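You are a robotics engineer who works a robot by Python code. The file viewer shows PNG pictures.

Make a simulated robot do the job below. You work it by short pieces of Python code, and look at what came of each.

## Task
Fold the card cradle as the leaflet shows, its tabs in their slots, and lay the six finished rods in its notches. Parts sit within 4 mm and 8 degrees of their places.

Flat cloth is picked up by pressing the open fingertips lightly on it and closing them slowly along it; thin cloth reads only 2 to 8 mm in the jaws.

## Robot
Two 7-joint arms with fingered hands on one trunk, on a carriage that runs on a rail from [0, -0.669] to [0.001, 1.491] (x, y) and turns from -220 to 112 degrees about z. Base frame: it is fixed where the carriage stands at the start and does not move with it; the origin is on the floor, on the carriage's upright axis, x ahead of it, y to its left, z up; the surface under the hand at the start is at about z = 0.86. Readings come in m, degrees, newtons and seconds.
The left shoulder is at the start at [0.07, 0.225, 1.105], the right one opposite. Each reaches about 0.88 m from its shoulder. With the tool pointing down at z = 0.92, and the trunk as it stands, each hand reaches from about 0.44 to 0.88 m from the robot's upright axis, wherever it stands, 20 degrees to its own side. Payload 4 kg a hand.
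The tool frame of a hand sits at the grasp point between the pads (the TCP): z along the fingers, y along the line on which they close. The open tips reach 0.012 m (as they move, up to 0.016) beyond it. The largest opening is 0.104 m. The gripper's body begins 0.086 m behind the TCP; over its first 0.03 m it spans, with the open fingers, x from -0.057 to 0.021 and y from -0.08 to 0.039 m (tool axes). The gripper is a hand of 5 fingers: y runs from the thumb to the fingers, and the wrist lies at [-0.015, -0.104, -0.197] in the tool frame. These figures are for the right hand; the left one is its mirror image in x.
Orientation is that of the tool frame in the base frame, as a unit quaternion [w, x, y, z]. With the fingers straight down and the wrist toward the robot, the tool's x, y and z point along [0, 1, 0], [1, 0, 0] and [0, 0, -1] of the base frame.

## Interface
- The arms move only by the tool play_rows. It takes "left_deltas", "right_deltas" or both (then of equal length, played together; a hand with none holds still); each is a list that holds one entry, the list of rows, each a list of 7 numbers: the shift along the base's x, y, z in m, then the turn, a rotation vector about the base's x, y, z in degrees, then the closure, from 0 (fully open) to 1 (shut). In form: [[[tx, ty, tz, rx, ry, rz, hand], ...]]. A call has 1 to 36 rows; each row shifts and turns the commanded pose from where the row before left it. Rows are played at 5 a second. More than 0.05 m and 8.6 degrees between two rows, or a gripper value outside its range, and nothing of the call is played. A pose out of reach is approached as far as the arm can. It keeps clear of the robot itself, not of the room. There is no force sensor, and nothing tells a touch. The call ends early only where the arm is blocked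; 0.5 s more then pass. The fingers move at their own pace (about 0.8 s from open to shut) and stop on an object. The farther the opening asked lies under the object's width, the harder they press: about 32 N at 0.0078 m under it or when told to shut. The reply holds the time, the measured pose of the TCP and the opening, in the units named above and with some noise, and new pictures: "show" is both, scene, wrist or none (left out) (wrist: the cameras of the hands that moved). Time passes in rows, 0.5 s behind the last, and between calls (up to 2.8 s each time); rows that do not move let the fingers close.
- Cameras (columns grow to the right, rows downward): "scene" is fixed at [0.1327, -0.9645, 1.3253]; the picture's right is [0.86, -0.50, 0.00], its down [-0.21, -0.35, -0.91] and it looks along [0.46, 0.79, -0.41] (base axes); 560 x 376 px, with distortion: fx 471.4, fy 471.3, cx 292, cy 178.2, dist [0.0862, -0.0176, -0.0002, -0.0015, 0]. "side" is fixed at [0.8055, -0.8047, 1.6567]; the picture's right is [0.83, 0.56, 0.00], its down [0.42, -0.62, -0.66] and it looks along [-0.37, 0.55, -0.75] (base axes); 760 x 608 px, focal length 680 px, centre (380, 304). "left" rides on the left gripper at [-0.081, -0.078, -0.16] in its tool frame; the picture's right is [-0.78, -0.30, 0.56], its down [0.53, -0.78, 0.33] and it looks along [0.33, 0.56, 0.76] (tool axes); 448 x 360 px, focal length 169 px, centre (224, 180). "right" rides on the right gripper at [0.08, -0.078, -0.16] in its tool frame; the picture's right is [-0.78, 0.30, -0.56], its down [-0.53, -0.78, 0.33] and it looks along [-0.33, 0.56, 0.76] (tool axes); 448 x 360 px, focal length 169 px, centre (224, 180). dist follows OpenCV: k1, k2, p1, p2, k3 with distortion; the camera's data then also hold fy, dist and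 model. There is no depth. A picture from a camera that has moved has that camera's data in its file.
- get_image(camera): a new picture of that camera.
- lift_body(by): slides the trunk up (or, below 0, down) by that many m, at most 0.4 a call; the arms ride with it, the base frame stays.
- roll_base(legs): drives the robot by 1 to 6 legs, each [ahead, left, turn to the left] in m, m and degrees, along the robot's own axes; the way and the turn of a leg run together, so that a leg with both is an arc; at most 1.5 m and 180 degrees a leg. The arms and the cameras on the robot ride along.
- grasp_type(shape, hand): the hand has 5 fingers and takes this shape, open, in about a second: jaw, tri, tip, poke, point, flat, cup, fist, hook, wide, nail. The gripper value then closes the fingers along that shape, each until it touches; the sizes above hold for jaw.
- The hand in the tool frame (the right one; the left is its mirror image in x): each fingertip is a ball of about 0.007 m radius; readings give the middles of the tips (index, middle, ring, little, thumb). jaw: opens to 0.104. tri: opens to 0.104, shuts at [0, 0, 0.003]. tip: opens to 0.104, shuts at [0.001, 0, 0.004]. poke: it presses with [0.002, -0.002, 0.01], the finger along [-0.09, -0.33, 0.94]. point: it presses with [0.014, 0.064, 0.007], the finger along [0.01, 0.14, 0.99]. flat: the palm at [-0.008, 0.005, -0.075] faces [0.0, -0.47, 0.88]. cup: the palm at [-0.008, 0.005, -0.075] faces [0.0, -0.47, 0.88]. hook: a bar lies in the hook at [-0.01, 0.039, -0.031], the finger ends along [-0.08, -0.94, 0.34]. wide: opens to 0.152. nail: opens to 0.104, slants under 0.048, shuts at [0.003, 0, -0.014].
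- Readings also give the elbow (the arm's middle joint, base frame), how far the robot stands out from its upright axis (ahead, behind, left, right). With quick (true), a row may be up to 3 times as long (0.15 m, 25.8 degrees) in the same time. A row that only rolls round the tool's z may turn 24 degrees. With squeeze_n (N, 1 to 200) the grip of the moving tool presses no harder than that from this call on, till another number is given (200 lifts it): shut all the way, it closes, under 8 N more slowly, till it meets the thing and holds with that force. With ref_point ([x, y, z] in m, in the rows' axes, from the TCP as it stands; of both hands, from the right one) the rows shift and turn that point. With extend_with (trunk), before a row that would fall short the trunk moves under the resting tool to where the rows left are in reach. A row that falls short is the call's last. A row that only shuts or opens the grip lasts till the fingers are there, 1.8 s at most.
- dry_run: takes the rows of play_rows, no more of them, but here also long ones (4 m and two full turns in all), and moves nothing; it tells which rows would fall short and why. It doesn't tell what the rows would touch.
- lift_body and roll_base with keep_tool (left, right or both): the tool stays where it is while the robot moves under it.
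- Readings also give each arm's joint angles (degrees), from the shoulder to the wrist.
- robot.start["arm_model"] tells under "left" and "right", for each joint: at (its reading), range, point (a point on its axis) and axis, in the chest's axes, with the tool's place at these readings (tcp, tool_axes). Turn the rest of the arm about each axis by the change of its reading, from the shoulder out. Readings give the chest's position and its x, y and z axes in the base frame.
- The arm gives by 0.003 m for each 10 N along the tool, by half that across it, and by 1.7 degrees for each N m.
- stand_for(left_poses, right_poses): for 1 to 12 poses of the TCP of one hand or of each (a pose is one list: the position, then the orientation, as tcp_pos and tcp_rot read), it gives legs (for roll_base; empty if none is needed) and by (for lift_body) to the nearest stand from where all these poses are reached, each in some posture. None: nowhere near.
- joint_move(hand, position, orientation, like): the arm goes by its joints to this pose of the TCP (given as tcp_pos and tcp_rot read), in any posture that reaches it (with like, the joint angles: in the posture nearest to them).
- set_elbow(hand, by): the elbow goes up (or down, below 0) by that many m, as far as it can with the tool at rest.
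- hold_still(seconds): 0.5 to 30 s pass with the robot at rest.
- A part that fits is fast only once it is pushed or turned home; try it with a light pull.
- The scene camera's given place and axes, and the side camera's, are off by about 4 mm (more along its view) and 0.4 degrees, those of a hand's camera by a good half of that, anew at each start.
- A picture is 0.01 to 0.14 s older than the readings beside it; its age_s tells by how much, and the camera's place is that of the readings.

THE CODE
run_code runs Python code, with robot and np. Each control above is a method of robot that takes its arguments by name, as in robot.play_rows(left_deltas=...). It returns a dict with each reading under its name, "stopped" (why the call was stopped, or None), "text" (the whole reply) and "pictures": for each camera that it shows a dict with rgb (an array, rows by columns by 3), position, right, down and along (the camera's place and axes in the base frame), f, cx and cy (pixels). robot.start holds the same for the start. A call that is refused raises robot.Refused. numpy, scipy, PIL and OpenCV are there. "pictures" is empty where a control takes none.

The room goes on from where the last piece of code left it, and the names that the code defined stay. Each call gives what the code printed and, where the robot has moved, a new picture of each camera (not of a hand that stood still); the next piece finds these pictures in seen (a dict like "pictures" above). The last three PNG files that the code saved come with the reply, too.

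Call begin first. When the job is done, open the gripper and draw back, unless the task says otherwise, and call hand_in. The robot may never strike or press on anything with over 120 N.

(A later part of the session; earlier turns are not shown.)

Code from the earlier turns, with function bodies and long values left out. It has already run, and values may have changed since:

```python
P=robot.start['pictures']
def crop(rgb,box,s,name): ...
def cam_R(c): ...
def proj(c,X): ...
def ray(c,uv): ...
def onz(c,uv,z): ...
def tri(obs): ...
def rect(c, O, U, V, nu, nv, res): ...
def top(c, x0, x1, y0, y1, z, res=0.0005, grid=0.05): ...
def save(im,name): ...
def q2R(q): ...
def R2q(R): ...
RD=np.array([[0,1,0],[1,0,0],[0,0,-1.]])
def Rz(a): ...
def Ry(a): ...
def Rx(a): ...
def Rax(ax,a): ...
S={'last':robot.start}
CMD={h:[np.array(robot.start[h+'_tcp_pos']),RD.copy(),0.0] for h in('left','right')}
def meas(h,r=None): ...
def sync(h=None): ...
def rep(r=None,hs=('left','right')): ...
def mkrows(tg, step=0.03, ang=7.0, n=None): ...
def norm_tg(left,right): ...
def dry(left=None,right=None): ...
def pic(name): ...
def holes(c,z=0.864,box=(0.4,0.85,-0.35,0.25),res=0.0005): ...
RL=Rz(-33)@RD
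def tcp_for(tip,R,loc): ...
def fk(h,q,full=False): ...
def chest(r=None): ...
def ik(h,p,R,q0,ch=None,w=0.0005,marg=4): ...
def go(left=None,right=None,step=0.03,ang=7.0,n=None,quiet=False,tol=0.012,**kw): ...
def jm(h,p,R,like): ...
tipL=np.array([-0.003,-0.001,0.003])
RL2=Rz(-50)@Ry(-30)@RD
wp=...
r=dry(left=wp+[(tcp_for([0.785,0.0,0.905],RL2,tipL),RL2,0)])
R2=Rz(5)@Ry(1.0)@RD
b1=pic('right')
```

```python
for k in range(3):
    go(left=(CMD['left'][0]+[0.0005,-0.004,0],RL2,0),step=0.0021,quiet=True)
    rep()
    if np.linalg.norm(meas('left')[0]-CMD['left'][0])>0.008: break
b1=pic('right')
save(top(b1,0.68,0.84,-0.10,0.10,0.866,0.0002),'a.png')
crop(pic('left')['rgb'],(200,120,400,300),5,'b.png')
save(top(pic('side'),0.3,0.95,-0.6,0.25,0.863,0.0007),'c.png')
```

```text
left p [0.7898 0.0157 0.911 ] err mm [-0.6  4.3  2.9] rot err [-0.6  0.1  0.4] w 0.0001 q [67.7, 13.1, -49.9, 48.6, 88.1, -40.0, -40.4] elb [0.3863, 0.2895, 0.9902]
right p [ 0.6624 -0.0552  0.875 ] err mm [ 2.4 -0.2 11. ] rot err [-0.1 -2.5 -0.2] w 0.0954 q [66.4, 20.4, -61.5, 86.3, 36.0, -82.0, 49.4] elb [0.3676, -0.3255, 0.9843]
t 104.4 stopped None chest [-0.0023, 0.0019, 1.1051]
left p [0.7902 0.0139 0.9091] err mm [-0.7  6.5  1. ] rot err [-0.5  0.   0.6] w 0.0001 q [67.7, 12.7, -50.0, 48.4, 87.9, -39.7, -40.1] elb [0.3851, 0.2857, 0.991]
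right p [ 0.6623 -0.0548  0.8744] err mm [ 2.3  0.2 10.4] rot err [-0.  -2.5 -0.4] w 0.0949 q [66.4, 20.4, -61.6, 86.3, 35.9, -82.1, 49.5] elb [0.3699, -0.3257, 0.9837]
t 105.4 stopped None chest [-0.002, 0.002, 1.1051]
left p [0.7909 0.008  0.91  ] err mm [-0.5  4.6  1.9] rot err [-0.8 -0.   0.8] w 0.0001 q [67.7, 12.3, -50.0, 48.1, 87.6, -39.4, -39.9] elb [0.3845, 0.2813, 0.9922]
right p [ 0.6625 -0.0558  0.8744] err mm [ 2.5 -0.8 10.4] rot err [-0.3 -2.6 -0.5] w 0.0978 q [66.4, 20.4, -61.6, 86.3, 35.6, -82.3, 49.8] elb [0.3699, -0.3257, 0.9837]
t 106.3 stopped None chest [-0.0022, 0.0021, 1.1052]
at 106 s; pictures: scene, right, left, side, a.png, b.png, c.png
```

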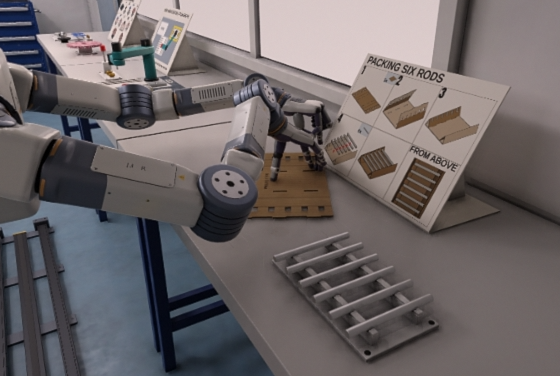

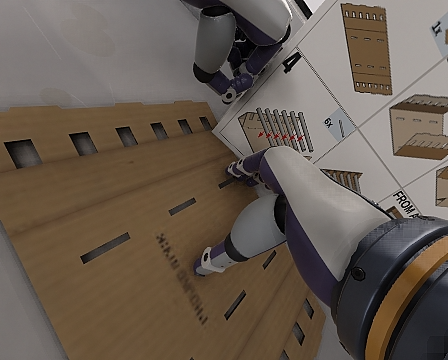

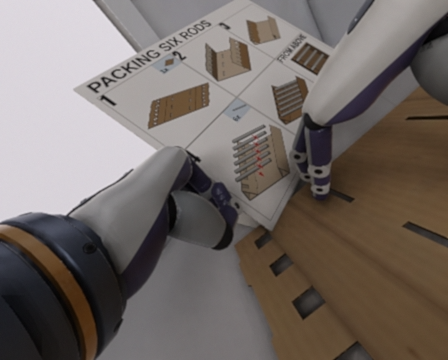

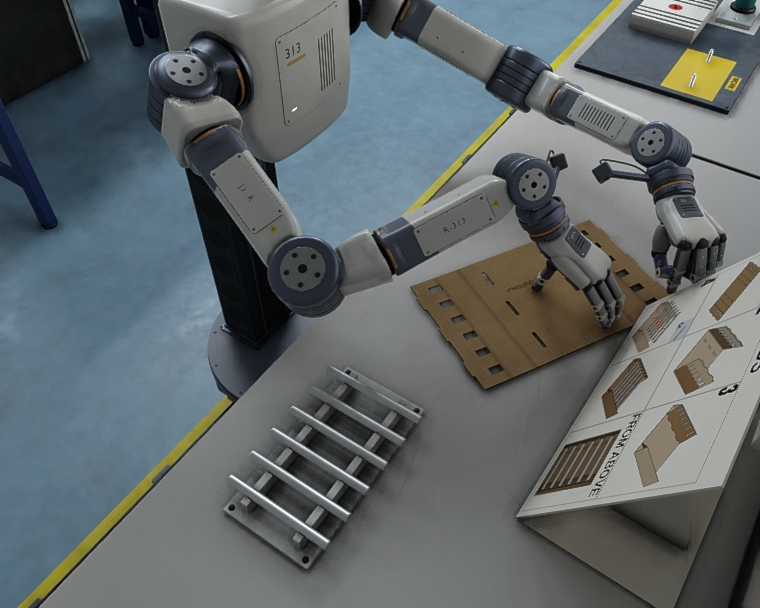

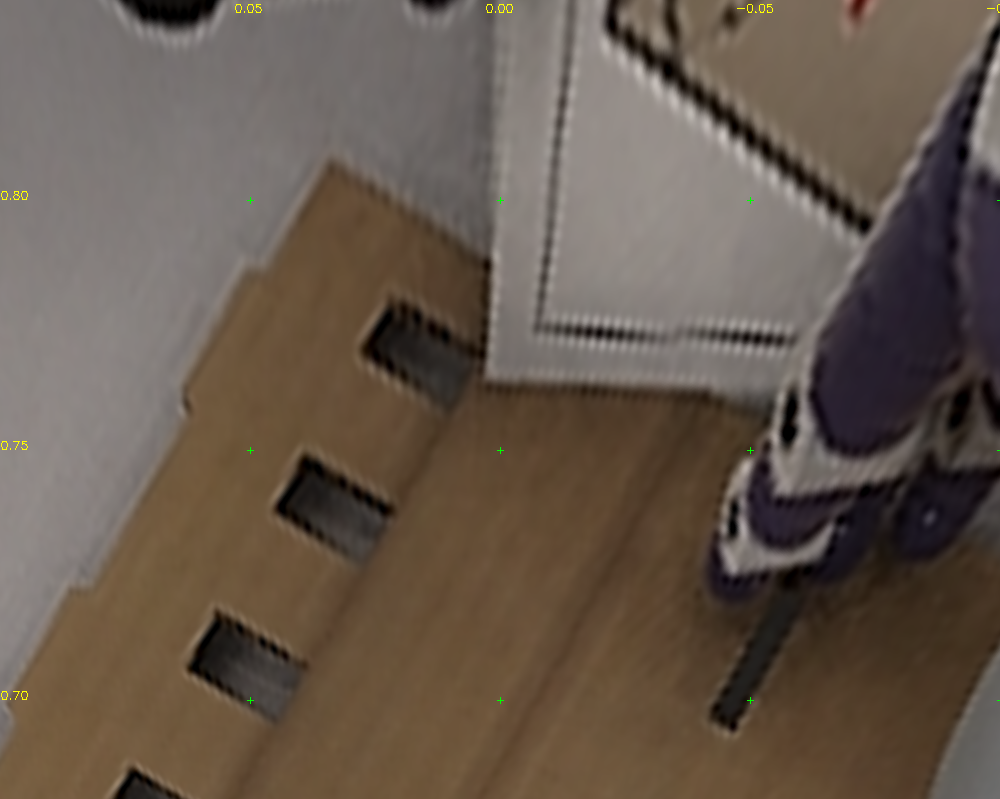

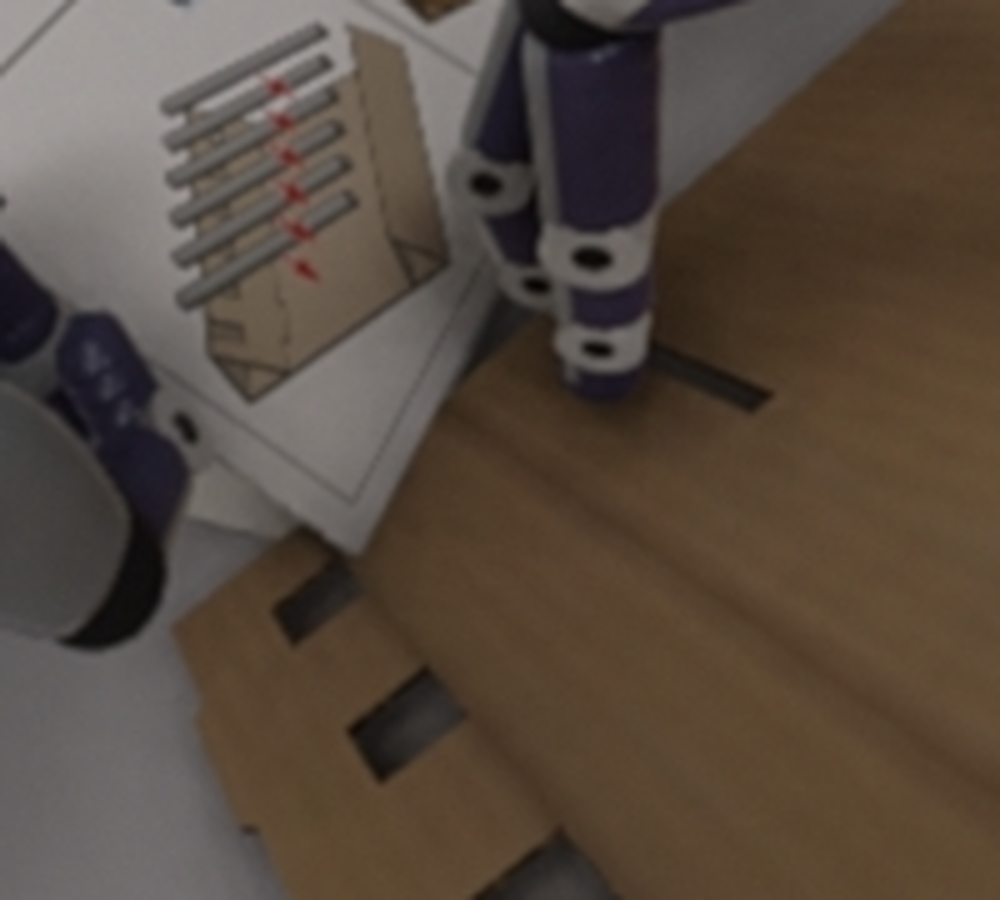

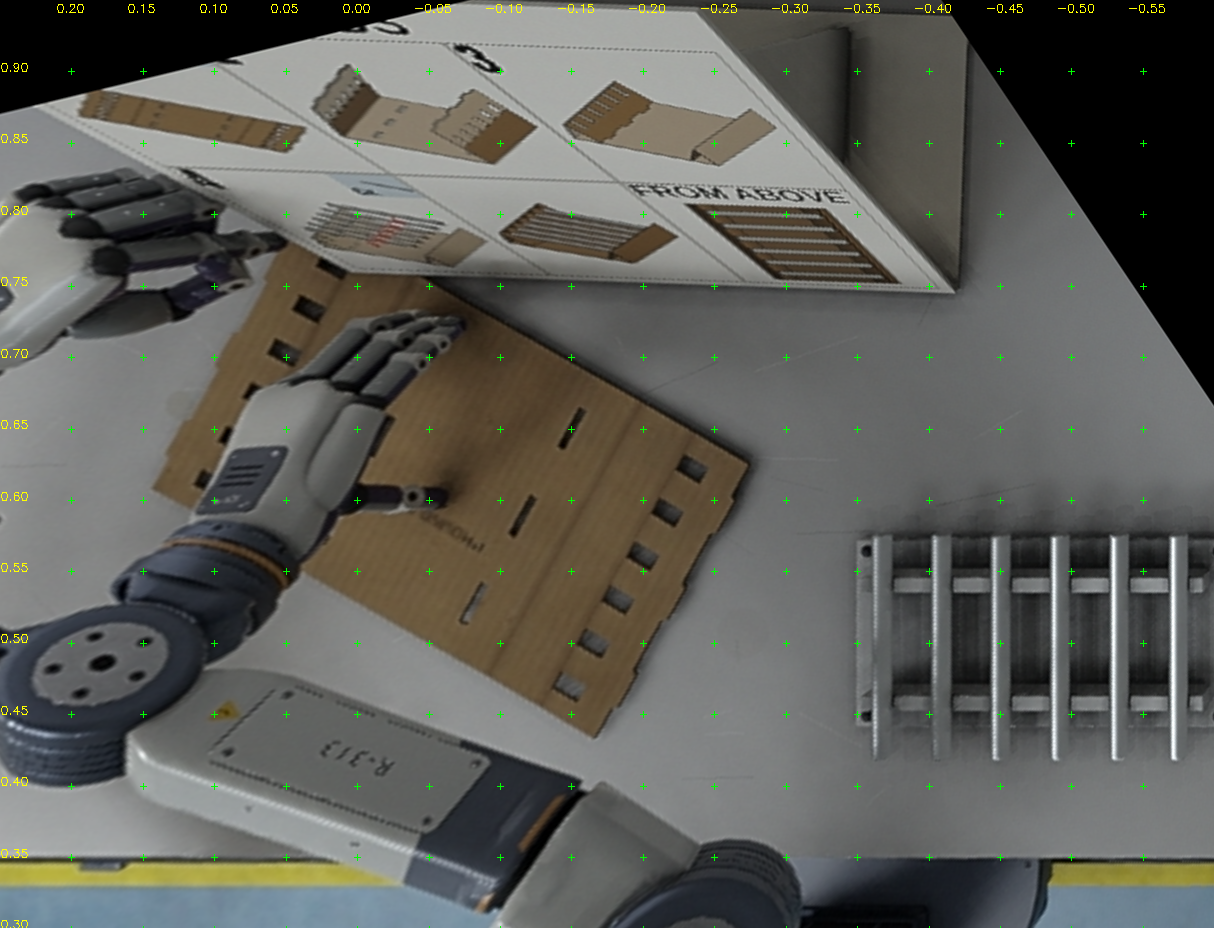

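```python
for k in range(4):
    go(left=(CMD['left'][0]+[0.002,-0.004,0],RL2,0),step=0.0016,quiet=True)
    rep()
    if np.linalg.norm(meas('left')[0]-CMD['left'][0])>0.008: break
b1=pic('right')
save(top(b1,0.68,0.84,-0.10,0.10,0.866,0.0002),'a.png')
crop(pic('left')['rgb'],(200,120,400,300),5,'b.png')
save(top(pic('side'),0.3,0.95,-0.6,0.25,0.863,0.0007),'c.png')
```

```text
left p [0.7934 0.0063 0.9097] err mm [0.  6.9 1.6] rot err [-0.9 -0.1  0.9] w 0.0001 q [67.9, 11.6, -49.8, 47.0, 87.8, -39.1, -40.5] elb [0.3851, 0.2788, 0.9872]
right p [ 0.6625 -0.0577  0.8748] err mm [ 2.5 -2.7 10.8] rot err [-0.2 -2.6 -1.1] w 0.098 q [66.3, 20.5, -61.5, 86.3, 35.5, -82.4, 50.0] elb [0.3727, -0.3257, 0.9831]
t 107.5 stopped None chest [-0.0026, 0.002, 1.1051]
left p [0.7957 0.0034 0.9103] err mm [0.3 8.  2.2] rot err [-1.  -0.2  0.9] w 0.0001 q [68.2, 10.8, -49.5, 45.7, 88.0, -39.1, -41.4] elb [0.3899, 0.2756, 0.9927]
right p [ 0.6633 -0.0593  0.8749] err mm [ 3.3 -4.3 10.9] rot err [-0.3 -2.6 -1.3] w 0.098 q [66.4, 20.5, -61.5, 86.1, 35.4, -82.7, 50.2] elb [0.3695, -0.3259, 0.9836]
t 108.6 stopped None chest [-0.0024, 0.0019, 1.1051]
at 110 s; pictures: scene, right, left, side, a.png, b.png, c.png
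```

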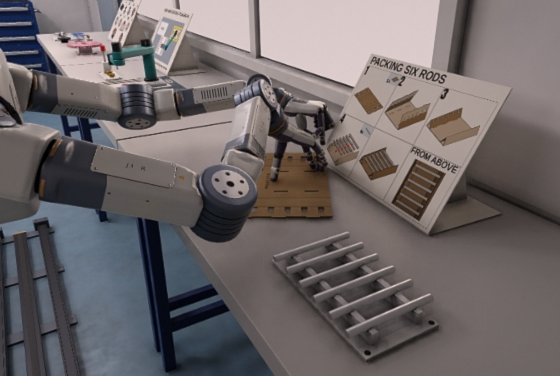

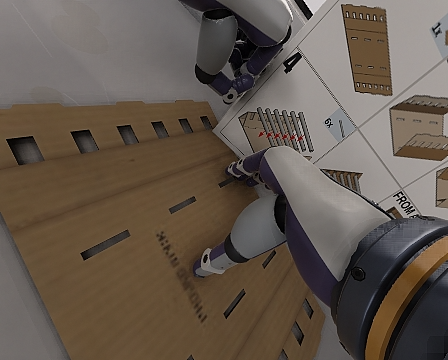

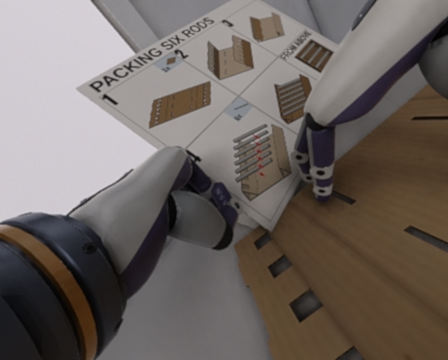

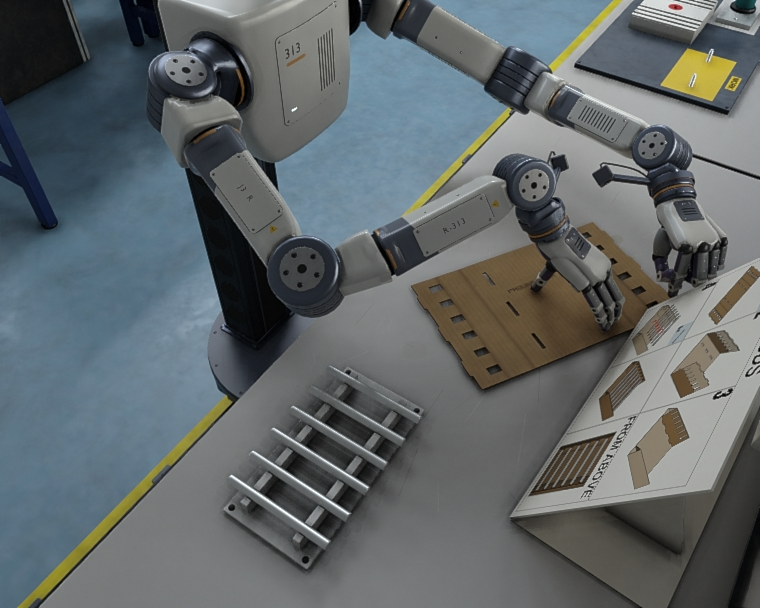

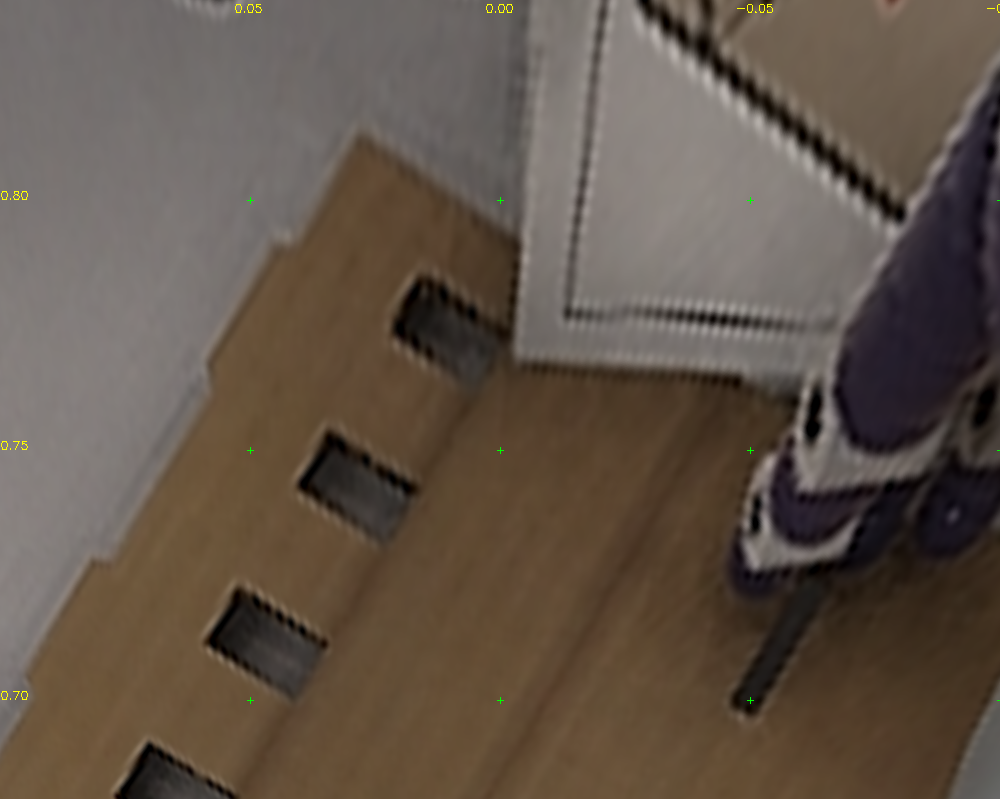

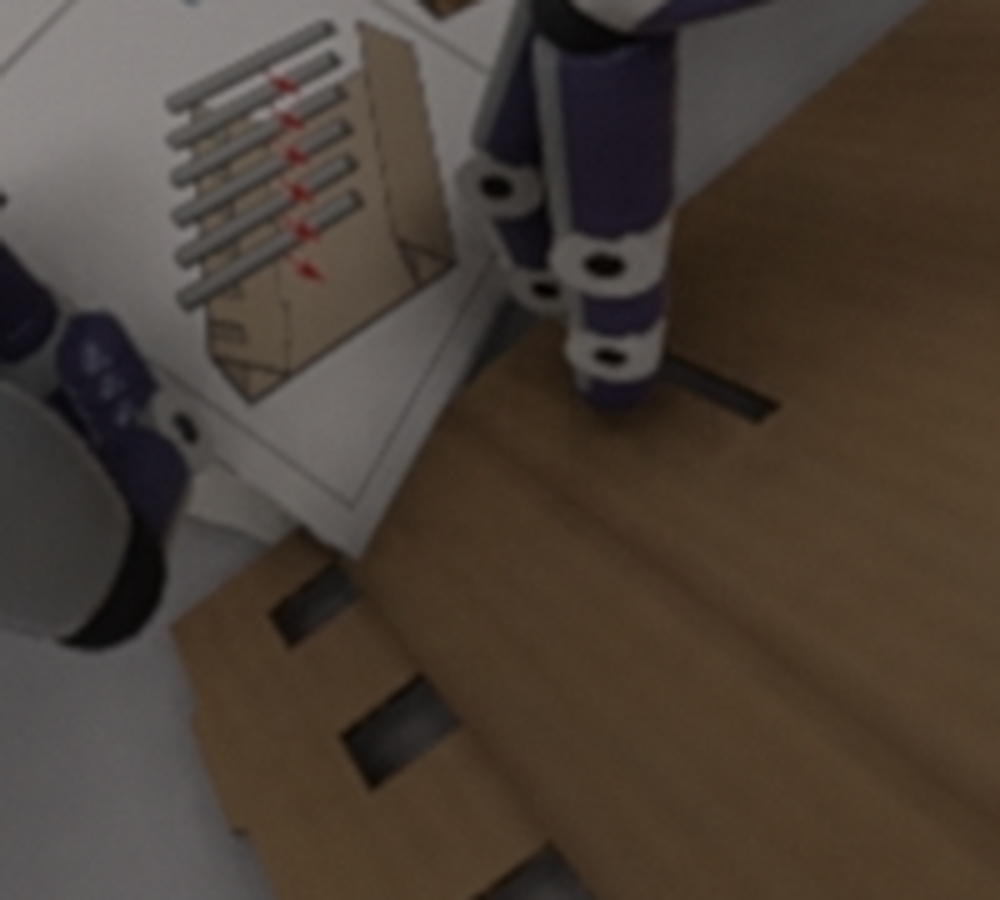

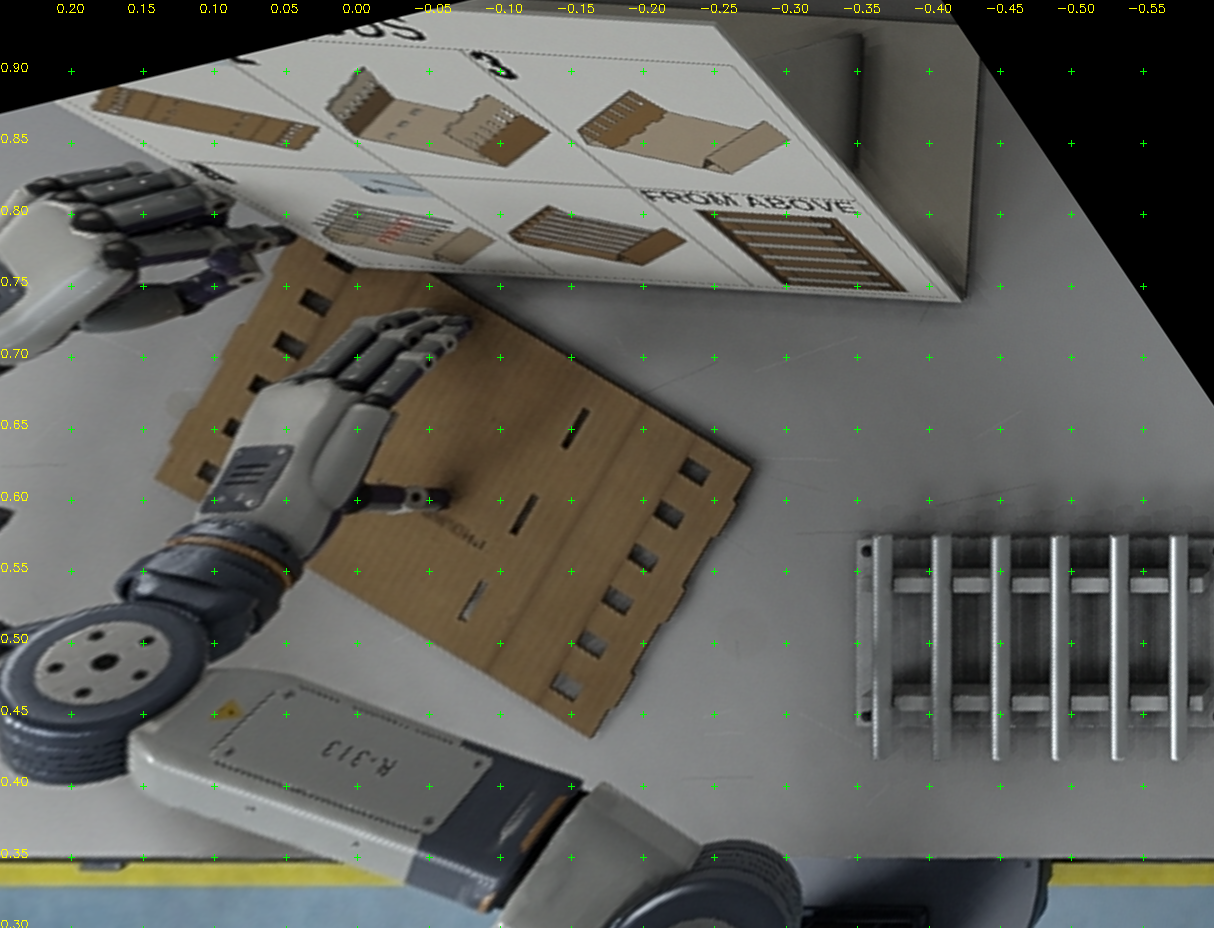

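```python
go(left=(CMD['left'][0]+[0,0.012,0],RL2,0),step=0.004)
go(right=([0.66,-0.055,0.90],R2,0),step=0.01)
b1=pic('right')
save(top(b1,0.68,0.84,-0.10,0.10,0.866,0.0002),'a.png')
crop(pic('left')['rgb'],(200,120,400,300),5,'b.png')
save(top(pic('side'),0.3,0.95,-0.6,0.25,0.863,0.0007),'c.png')
print(onz(P['scene'],(560,219),0.86),onz(P['scene'],(470,186),0.86),onz(P['scene'],(501,216),0.86))
```

```text
left p [0.7946 0.009  0.9082] err mm [-0.8  1.6  0.1] rot err [ 0.  -0.   0.1] w 0.0001 q [68.9, 11.5, -51.0, 45.3, 90.2, -39.7, -42.9] elb [0.3873, 0.2784, 0.9972]
t 112.7 stopped None chest [-0.0022, 0.0005, 1.1058]
right p [ 0.6594 -0.0554  0.9008] err mm [-0.6 -0.4  0.8] rot err [ 0.1 -0.1  0.3] w 0.103 q [68.9, 19.6, -59.7, 85.6, 39.7, -85.8, 47.5] elb [0.3806, -0.3244, 0.9979]
t 114.7 stopped None chest [-0.0004, 0.0007, 1.1055]
[ 1.0129658  -0.50617131  0.86      ] [ 0.98495856 -0.31246508  0.86      ] [ 0.92425622 -0.44190437  0.86      ]
at 115 s; pictures: scene, right, left, side, a.png, b.png, c.png
```

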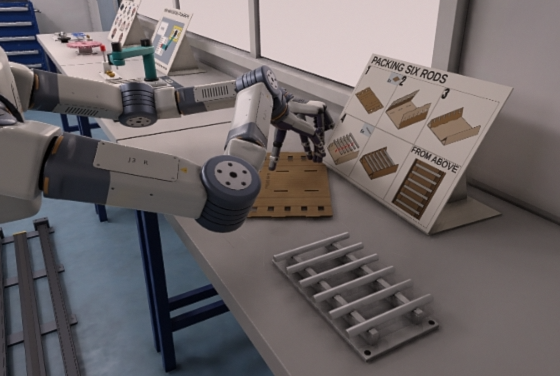

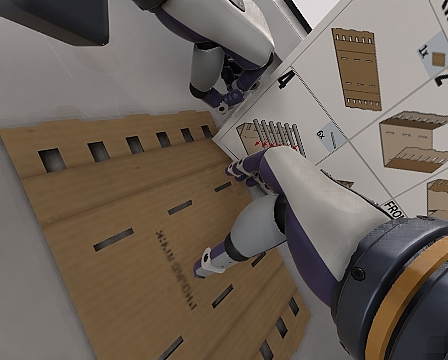

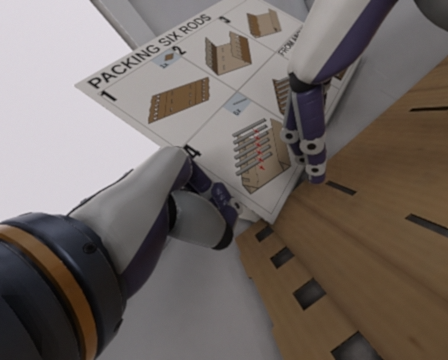

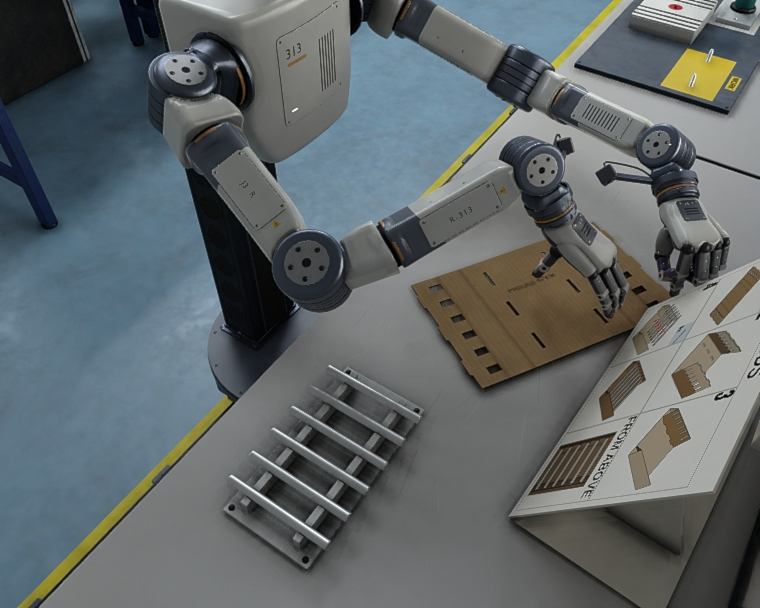

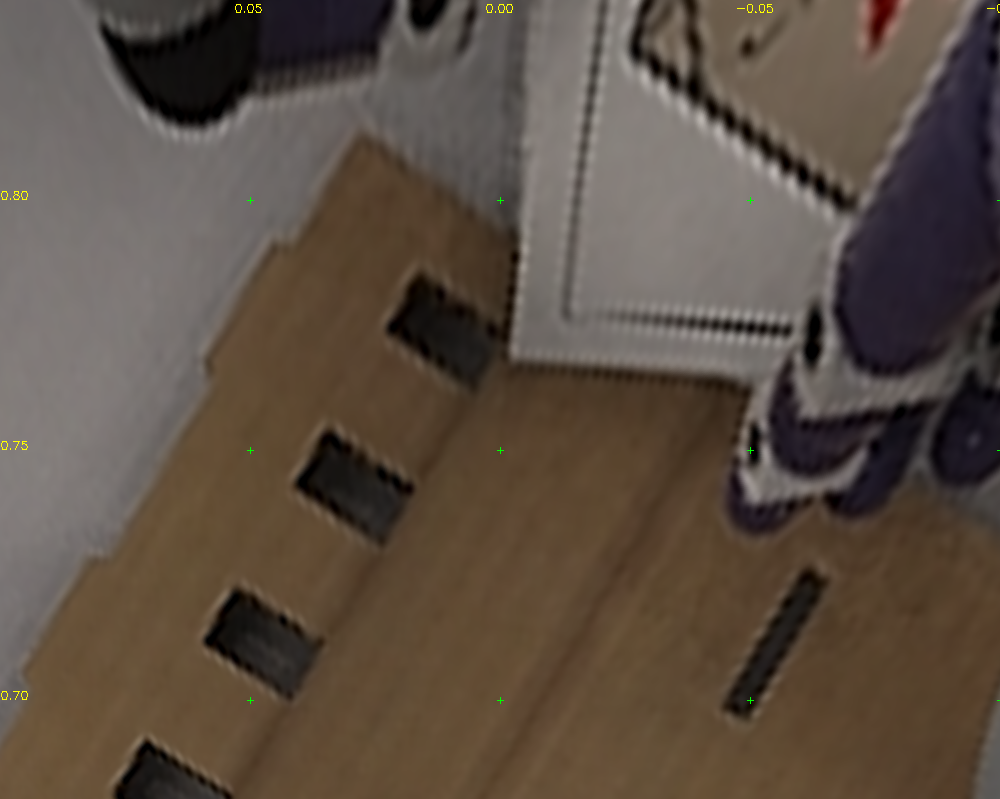

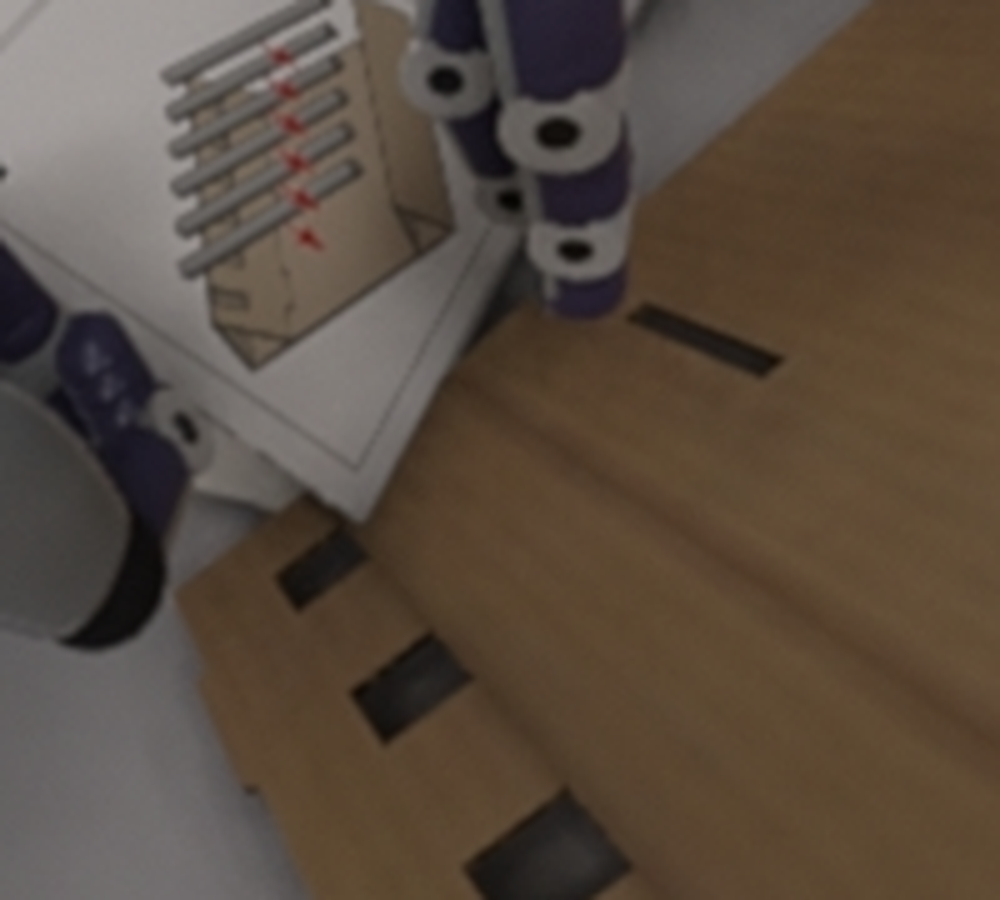

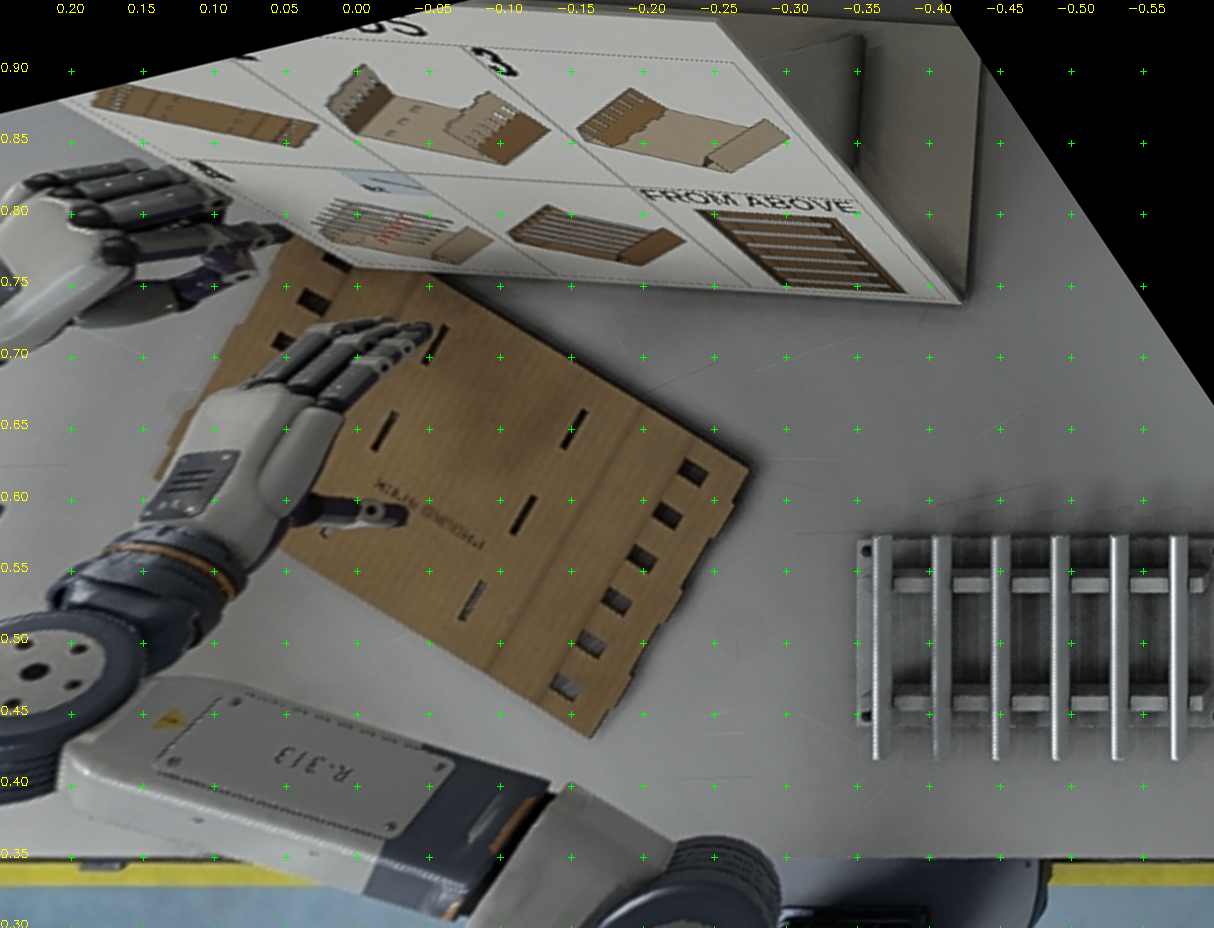

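```python
R3=Rz(-29)@RD
r=dry(right=[([0.57,-0.14,0.92],R3,0),([0.57,-0.14,0.85],R3,0)])
assert 'every row is in reach' in r['text']
go(right=([0.57,-0.14,0.92],R3,0))
S['last']=robot.grasp_type(shape='wide',hand='right'); ft=np.array(S['last']['right_fingertips']); print(ft)
zc=0.863+0.007+ft[:,2].max()
go(right=([0.57,-0.14,zc+0.01],R3,0),step=0.02)
go(right=([0.57,-0.14,zc-0.004],R3,0),step=0.004); print(S['last']['right_fingertips'])
save(top(pic('side'),0.3,0.95,-0.6,0.25,0.863,0.0007),'c.png')
```

```text
every row is in reach
right fingertips at the last pose, as now bent (base frame): [[0.623, -0.162, 0.847], [0.616, -0.178, 0.846], [0.608, -0.193, 0.849], [0.599, -0.205, 0.869], [0.517, -0.111, 0.848]]
right p [ 0.5699 -0.1411  0.9194] err mm [-0.1 -1.1 -0.6] rot err [ 0.4 -0.3  0.1] w 0.103 q [68.7, 30.3, -61.6, 108.6, 36.9, -112.8, 84.7] elb [0.3544, -0.3834, 1.0]
t 116.1 stopped None chest [-0.0007, -0.0002, 1.104]
[[ 0.0057  0.0824 -0.0147]
 [-0.0115  0.0815 -0.0118]
 [-0.0277  0.0825 -0.0158]
 [-0.0449  0.0757 -0.0333]
 [-0.0013 -0.083  -0.0142]]
right p [ 0.5702 -0.1399  0.8685] err mm [0.2 0.1 0.3] rot err [ 0.2 -0.1  0.1] w 0.1514 q [66.9, 32.2, -68.6, 107.9, 35.5, -106.1, 88.9] elb [0.3493, -0.3871, 0.9942]
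t 118.1 stopped None chest [-0.0002, 0.0002, 1.1044]
right p [ 0.5697 -0.1388  0.8559] err mm [-0.3  1.2  1.7] rot err [-0.1 -0.5  0.1] w 0.1514 q [65.7, 32.2, -69.4, 107.8, 33.8, -105.1, 89.4] elb [0.3428, -0.3887, 0.9875]
t 119.2 stopped None chest [-0.0007, 0.0012, 1.1035]
[[0.0058, 0.0831, -0.014], [-0.0107, 0.0839, -0.0141], [-0.0288, 0.0818, -0.0166], [-0.0464, 0.0773, -0.0378], [-0.0002, -0.0844, -0.015]]
at 119 s; pictures: scene, right, side, c.png
```

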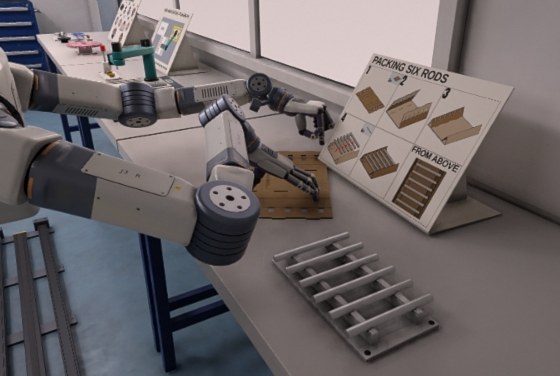

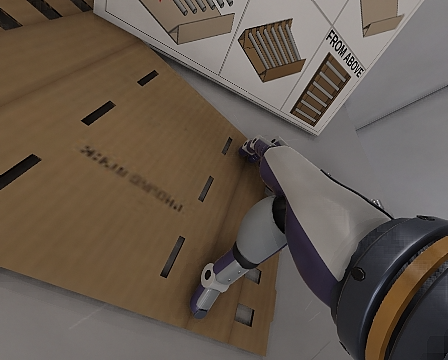

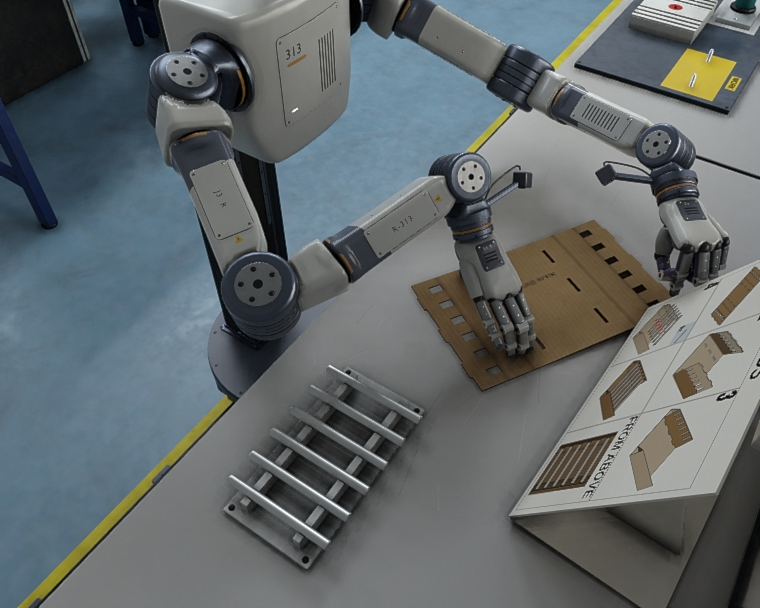

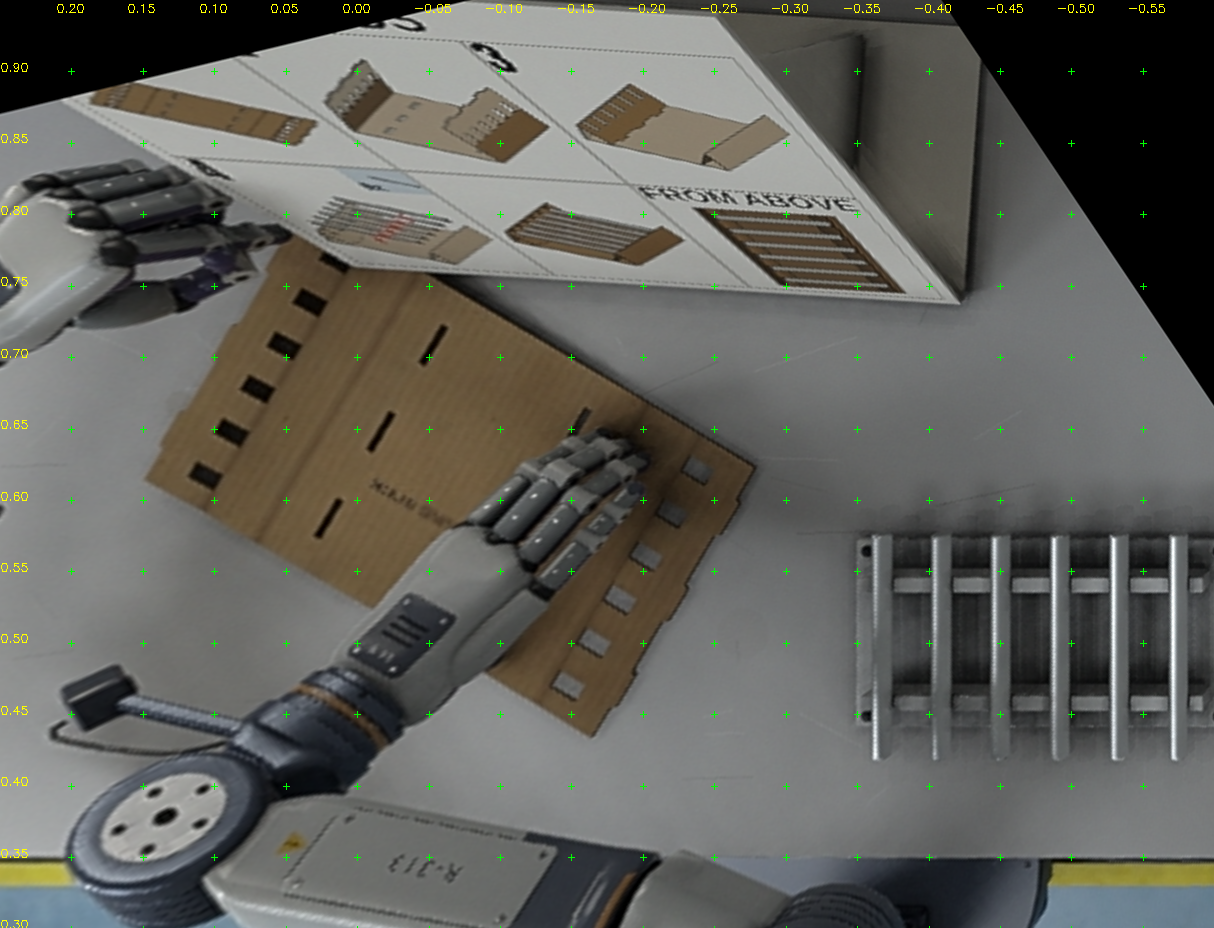

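```python
go(right=([0.57,-0.14,0.846],R3,0),step=0.004)
for k in range(5):
    go(left=(CMD['left'][0]+[0.0005,-0.004,0],RL2,0),step=0.0021,quiet=True)
    rep()
    if np.linalg.norm(meas('left')[0]-CMD['left'][0])>0.006: break
crop(pic('left')['rgb'],(200,120,400,300),5,'b.png')
save(top(pic('side'),0.3,0.95,-0.6,0.25,0.863,0.0007),'c.png')
```

```text
right p [ 0.5705 -0.1383  0.8532] err mm [0.5 1.7 7.2] rot err [-0.3 -1.1  0.2] w 0.1515 q [65.3, 32.1, -69.7, 107.7, 32.9, -104.7, 89.6] elb [0.3428, -0.391, 0.9839]
t 120.1 stopped None chest [-0.0023, -0.0004, 1.1055]
left p [0.7953 0.0038 0.9086] err mm [-0.6  0.4  0.5] rot err [ 0.1 -0.1  0.1] w 0.0001 q [69.1, 11.1, -51.2, 45.2, 89.8, -39.5, -42.4] elb [0.3899, 0.2759, 0.9964]
right p [ 0.5704 -0.1384  0.8535] err mm [0.4 1.6 7.5] rot err [-0.3 -1.1  0.1] w 0.1515 q [65.4, 32.1, -69.6, 107.7, 33.0, -104.8, 89.6] elb [0.3428, -0.391, 0.9839]
t 120.9 stopped None chest [-0.0022, -0.0005, 1.1053]
left p [0.7956 0.0012 0.9098] err mm [-0.8  1.8  1.7] rot err [-0.2 -0.1  0.2] w 0.0001 q [69.2, 10.6, -51.1, 44.8, 89.6, -39.3, -42.2] elb [0.3907, 0.2703, 0.998]
right p [ 0.5689 -0.1394  0.8562] err mm [-1.1  0.6 10.2] rot err [-0.2 -1.2 -0.2] w 0.1518 q [65.4, 32.1, -69.6, 107.7, 33.0, -104.9, 89.6] elb [0.3428, -0.391, 0.9839]
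t 121.8 stopped None chest [-0.0022, -0.0002, 1.1053]
left p [ 0.7952 -0.0033  0.9093] err mm [-1.7  1.3  1.2] rot err [-0.3 -0.1  0.3] w 0.0001 q [69.3, 10.1, -51.1, 44.4, 89.5, -39.0, -42.2] elb [0.3929, 0.2681, 0.9953]
right p [ 0.5693 -0.1404  0.8551] err mm [-0.7 -0.4  9.1] rot err [-0.1 -1.  -0.3] w 0.1519 q [65.4, 32.2, -69.5, 107.6, 33.1, -105.0, 89.7] elb [0.3428, -0.391, 0.9839]
t 122.7 stopped None chest [-0.0022, -0.0003, 1.1053]
left p [ 0.7963 -0.0057  0.9086] err mm [-1.1  2.9  0.5] rot err [-0.3 -0.1  0.3] w 0.0001 q [69.4, 9.6, -51.2, 43.9, 89.3, -38.8, -42.1] elb [0.3891, 0.2669, 1.0005]
right p [ 0.57   -0.1408  0.8546] err mm [ 0.  -0.8  8.6] rot err [-0.1 -1.1 -0.8] w 0.1515 q [65.4, 32.1, -69.4, 107.5, 33.1, -105.2, 90.1] elb [0.3428, -0.391, 0.9839]
t 123.7 stopped None chest [-0.0021, -0.0005, 1.1053]
left p [ 0.7968 -0.0104  0.9087] err mm [-1.1  2.2  0.6] rot err [-0.4 -0.1  0.4] w 0.0001 q [69.5, 9.1, -51.1, 43.5, 89.1, -38.6, -42.0] elb [0.3896, 0.2652, 1.0029]
right p [ 0.5711 -0.1424  0.854 ] err mm [ 1.1 -2.4  8. ] rot err [-0.3 -1.3 -1.4] w 0.152 q [65.4, 32.0, -69.5, 107.4, 32.7, -105.6, 90.6] elb [0.3423, -0.3883, 0.9868]
t 124.7 stopped None chest [-0.0022, -0.0005, 1.1053]
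at 125 s; pictures: scene, left, side, b.png, c.png
```

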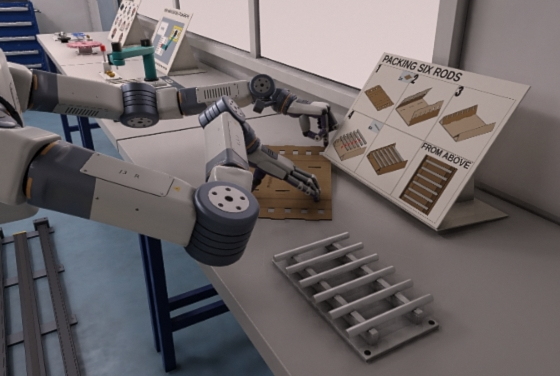

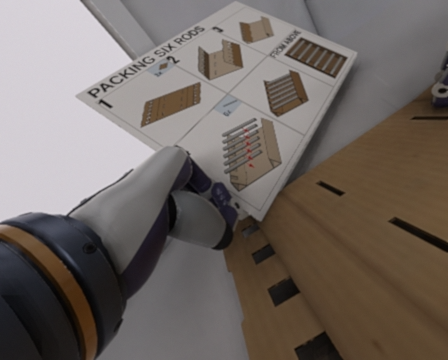

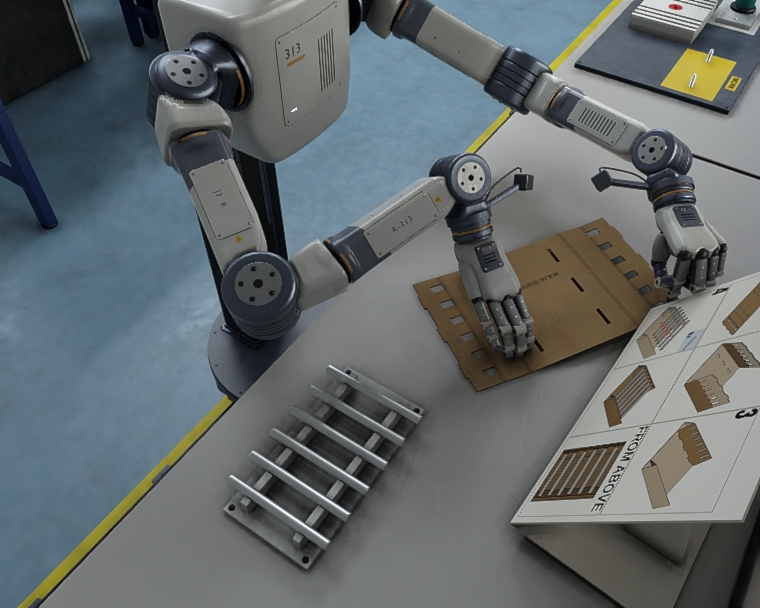

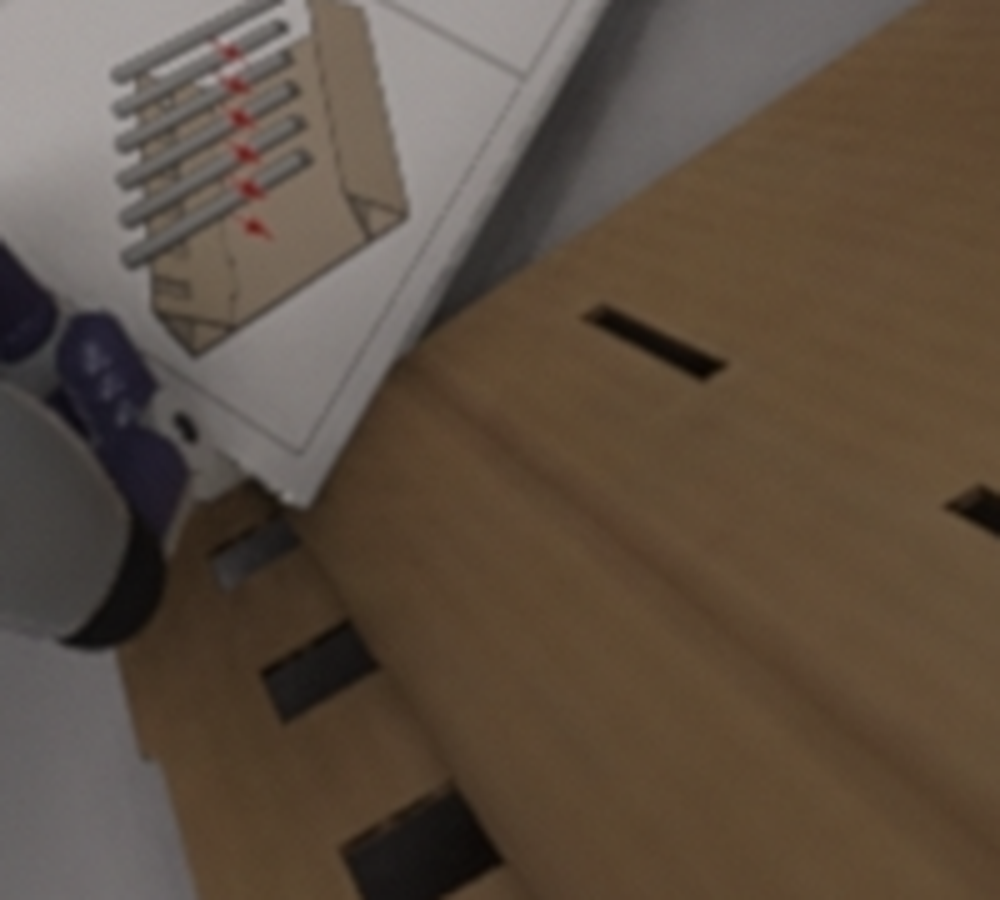

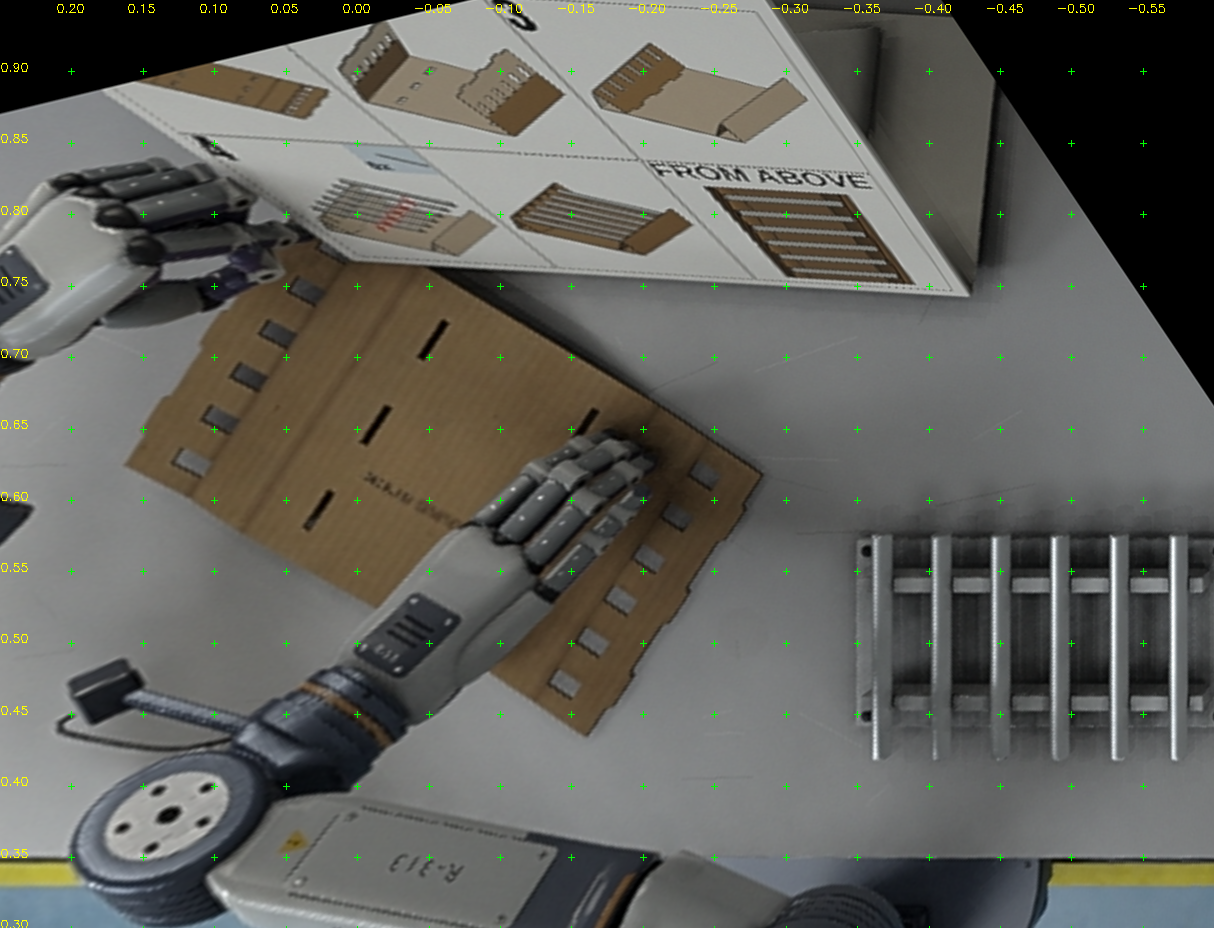

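```python
go(left=(CMD['left'][0]+[-0.0025,0.020,0],RL2,0),step=0.002)
go(right=([0.57,-0.14,0.852],R3,0),step=0.003)
crop(pic('left')['rgb'],(200,120,400,300),5,'b.png')
save(top(pic('side'),0.3,0.95,-0.6,0.25,0.863,0.0007),'c.png')
```

```text
left p [0.7951 0.0074 0.908 ] err mm [-0.3 -0.  -0.1] rot err [ 0.  -0.   0.1] w 0.0001 q [68.8, 11.3, -50.6, 45.6, 89.2, -39.9, -42.2] elb [0.3857, 0.2776, 0.9958]
t 131.3 stopped None chest [-0.001, -0.0002, 1.105]
right p [ 0.5697 -0.1407  0.8558] err mm [-0.3 -0.7  3.8] rot err [-0.3 -1.1 -0.1] w 0.1513 q [65.5, 32.1, -69.5, 107.9, 33.1, -105.2, 89.5] elb [0.3441, -0.3917, 0.9883]
t 132.2 stopped None chest [-0.0001, -0.0005, 1.1058]
at 132 s; pictures: scene, left, side, b.png, c.png
```

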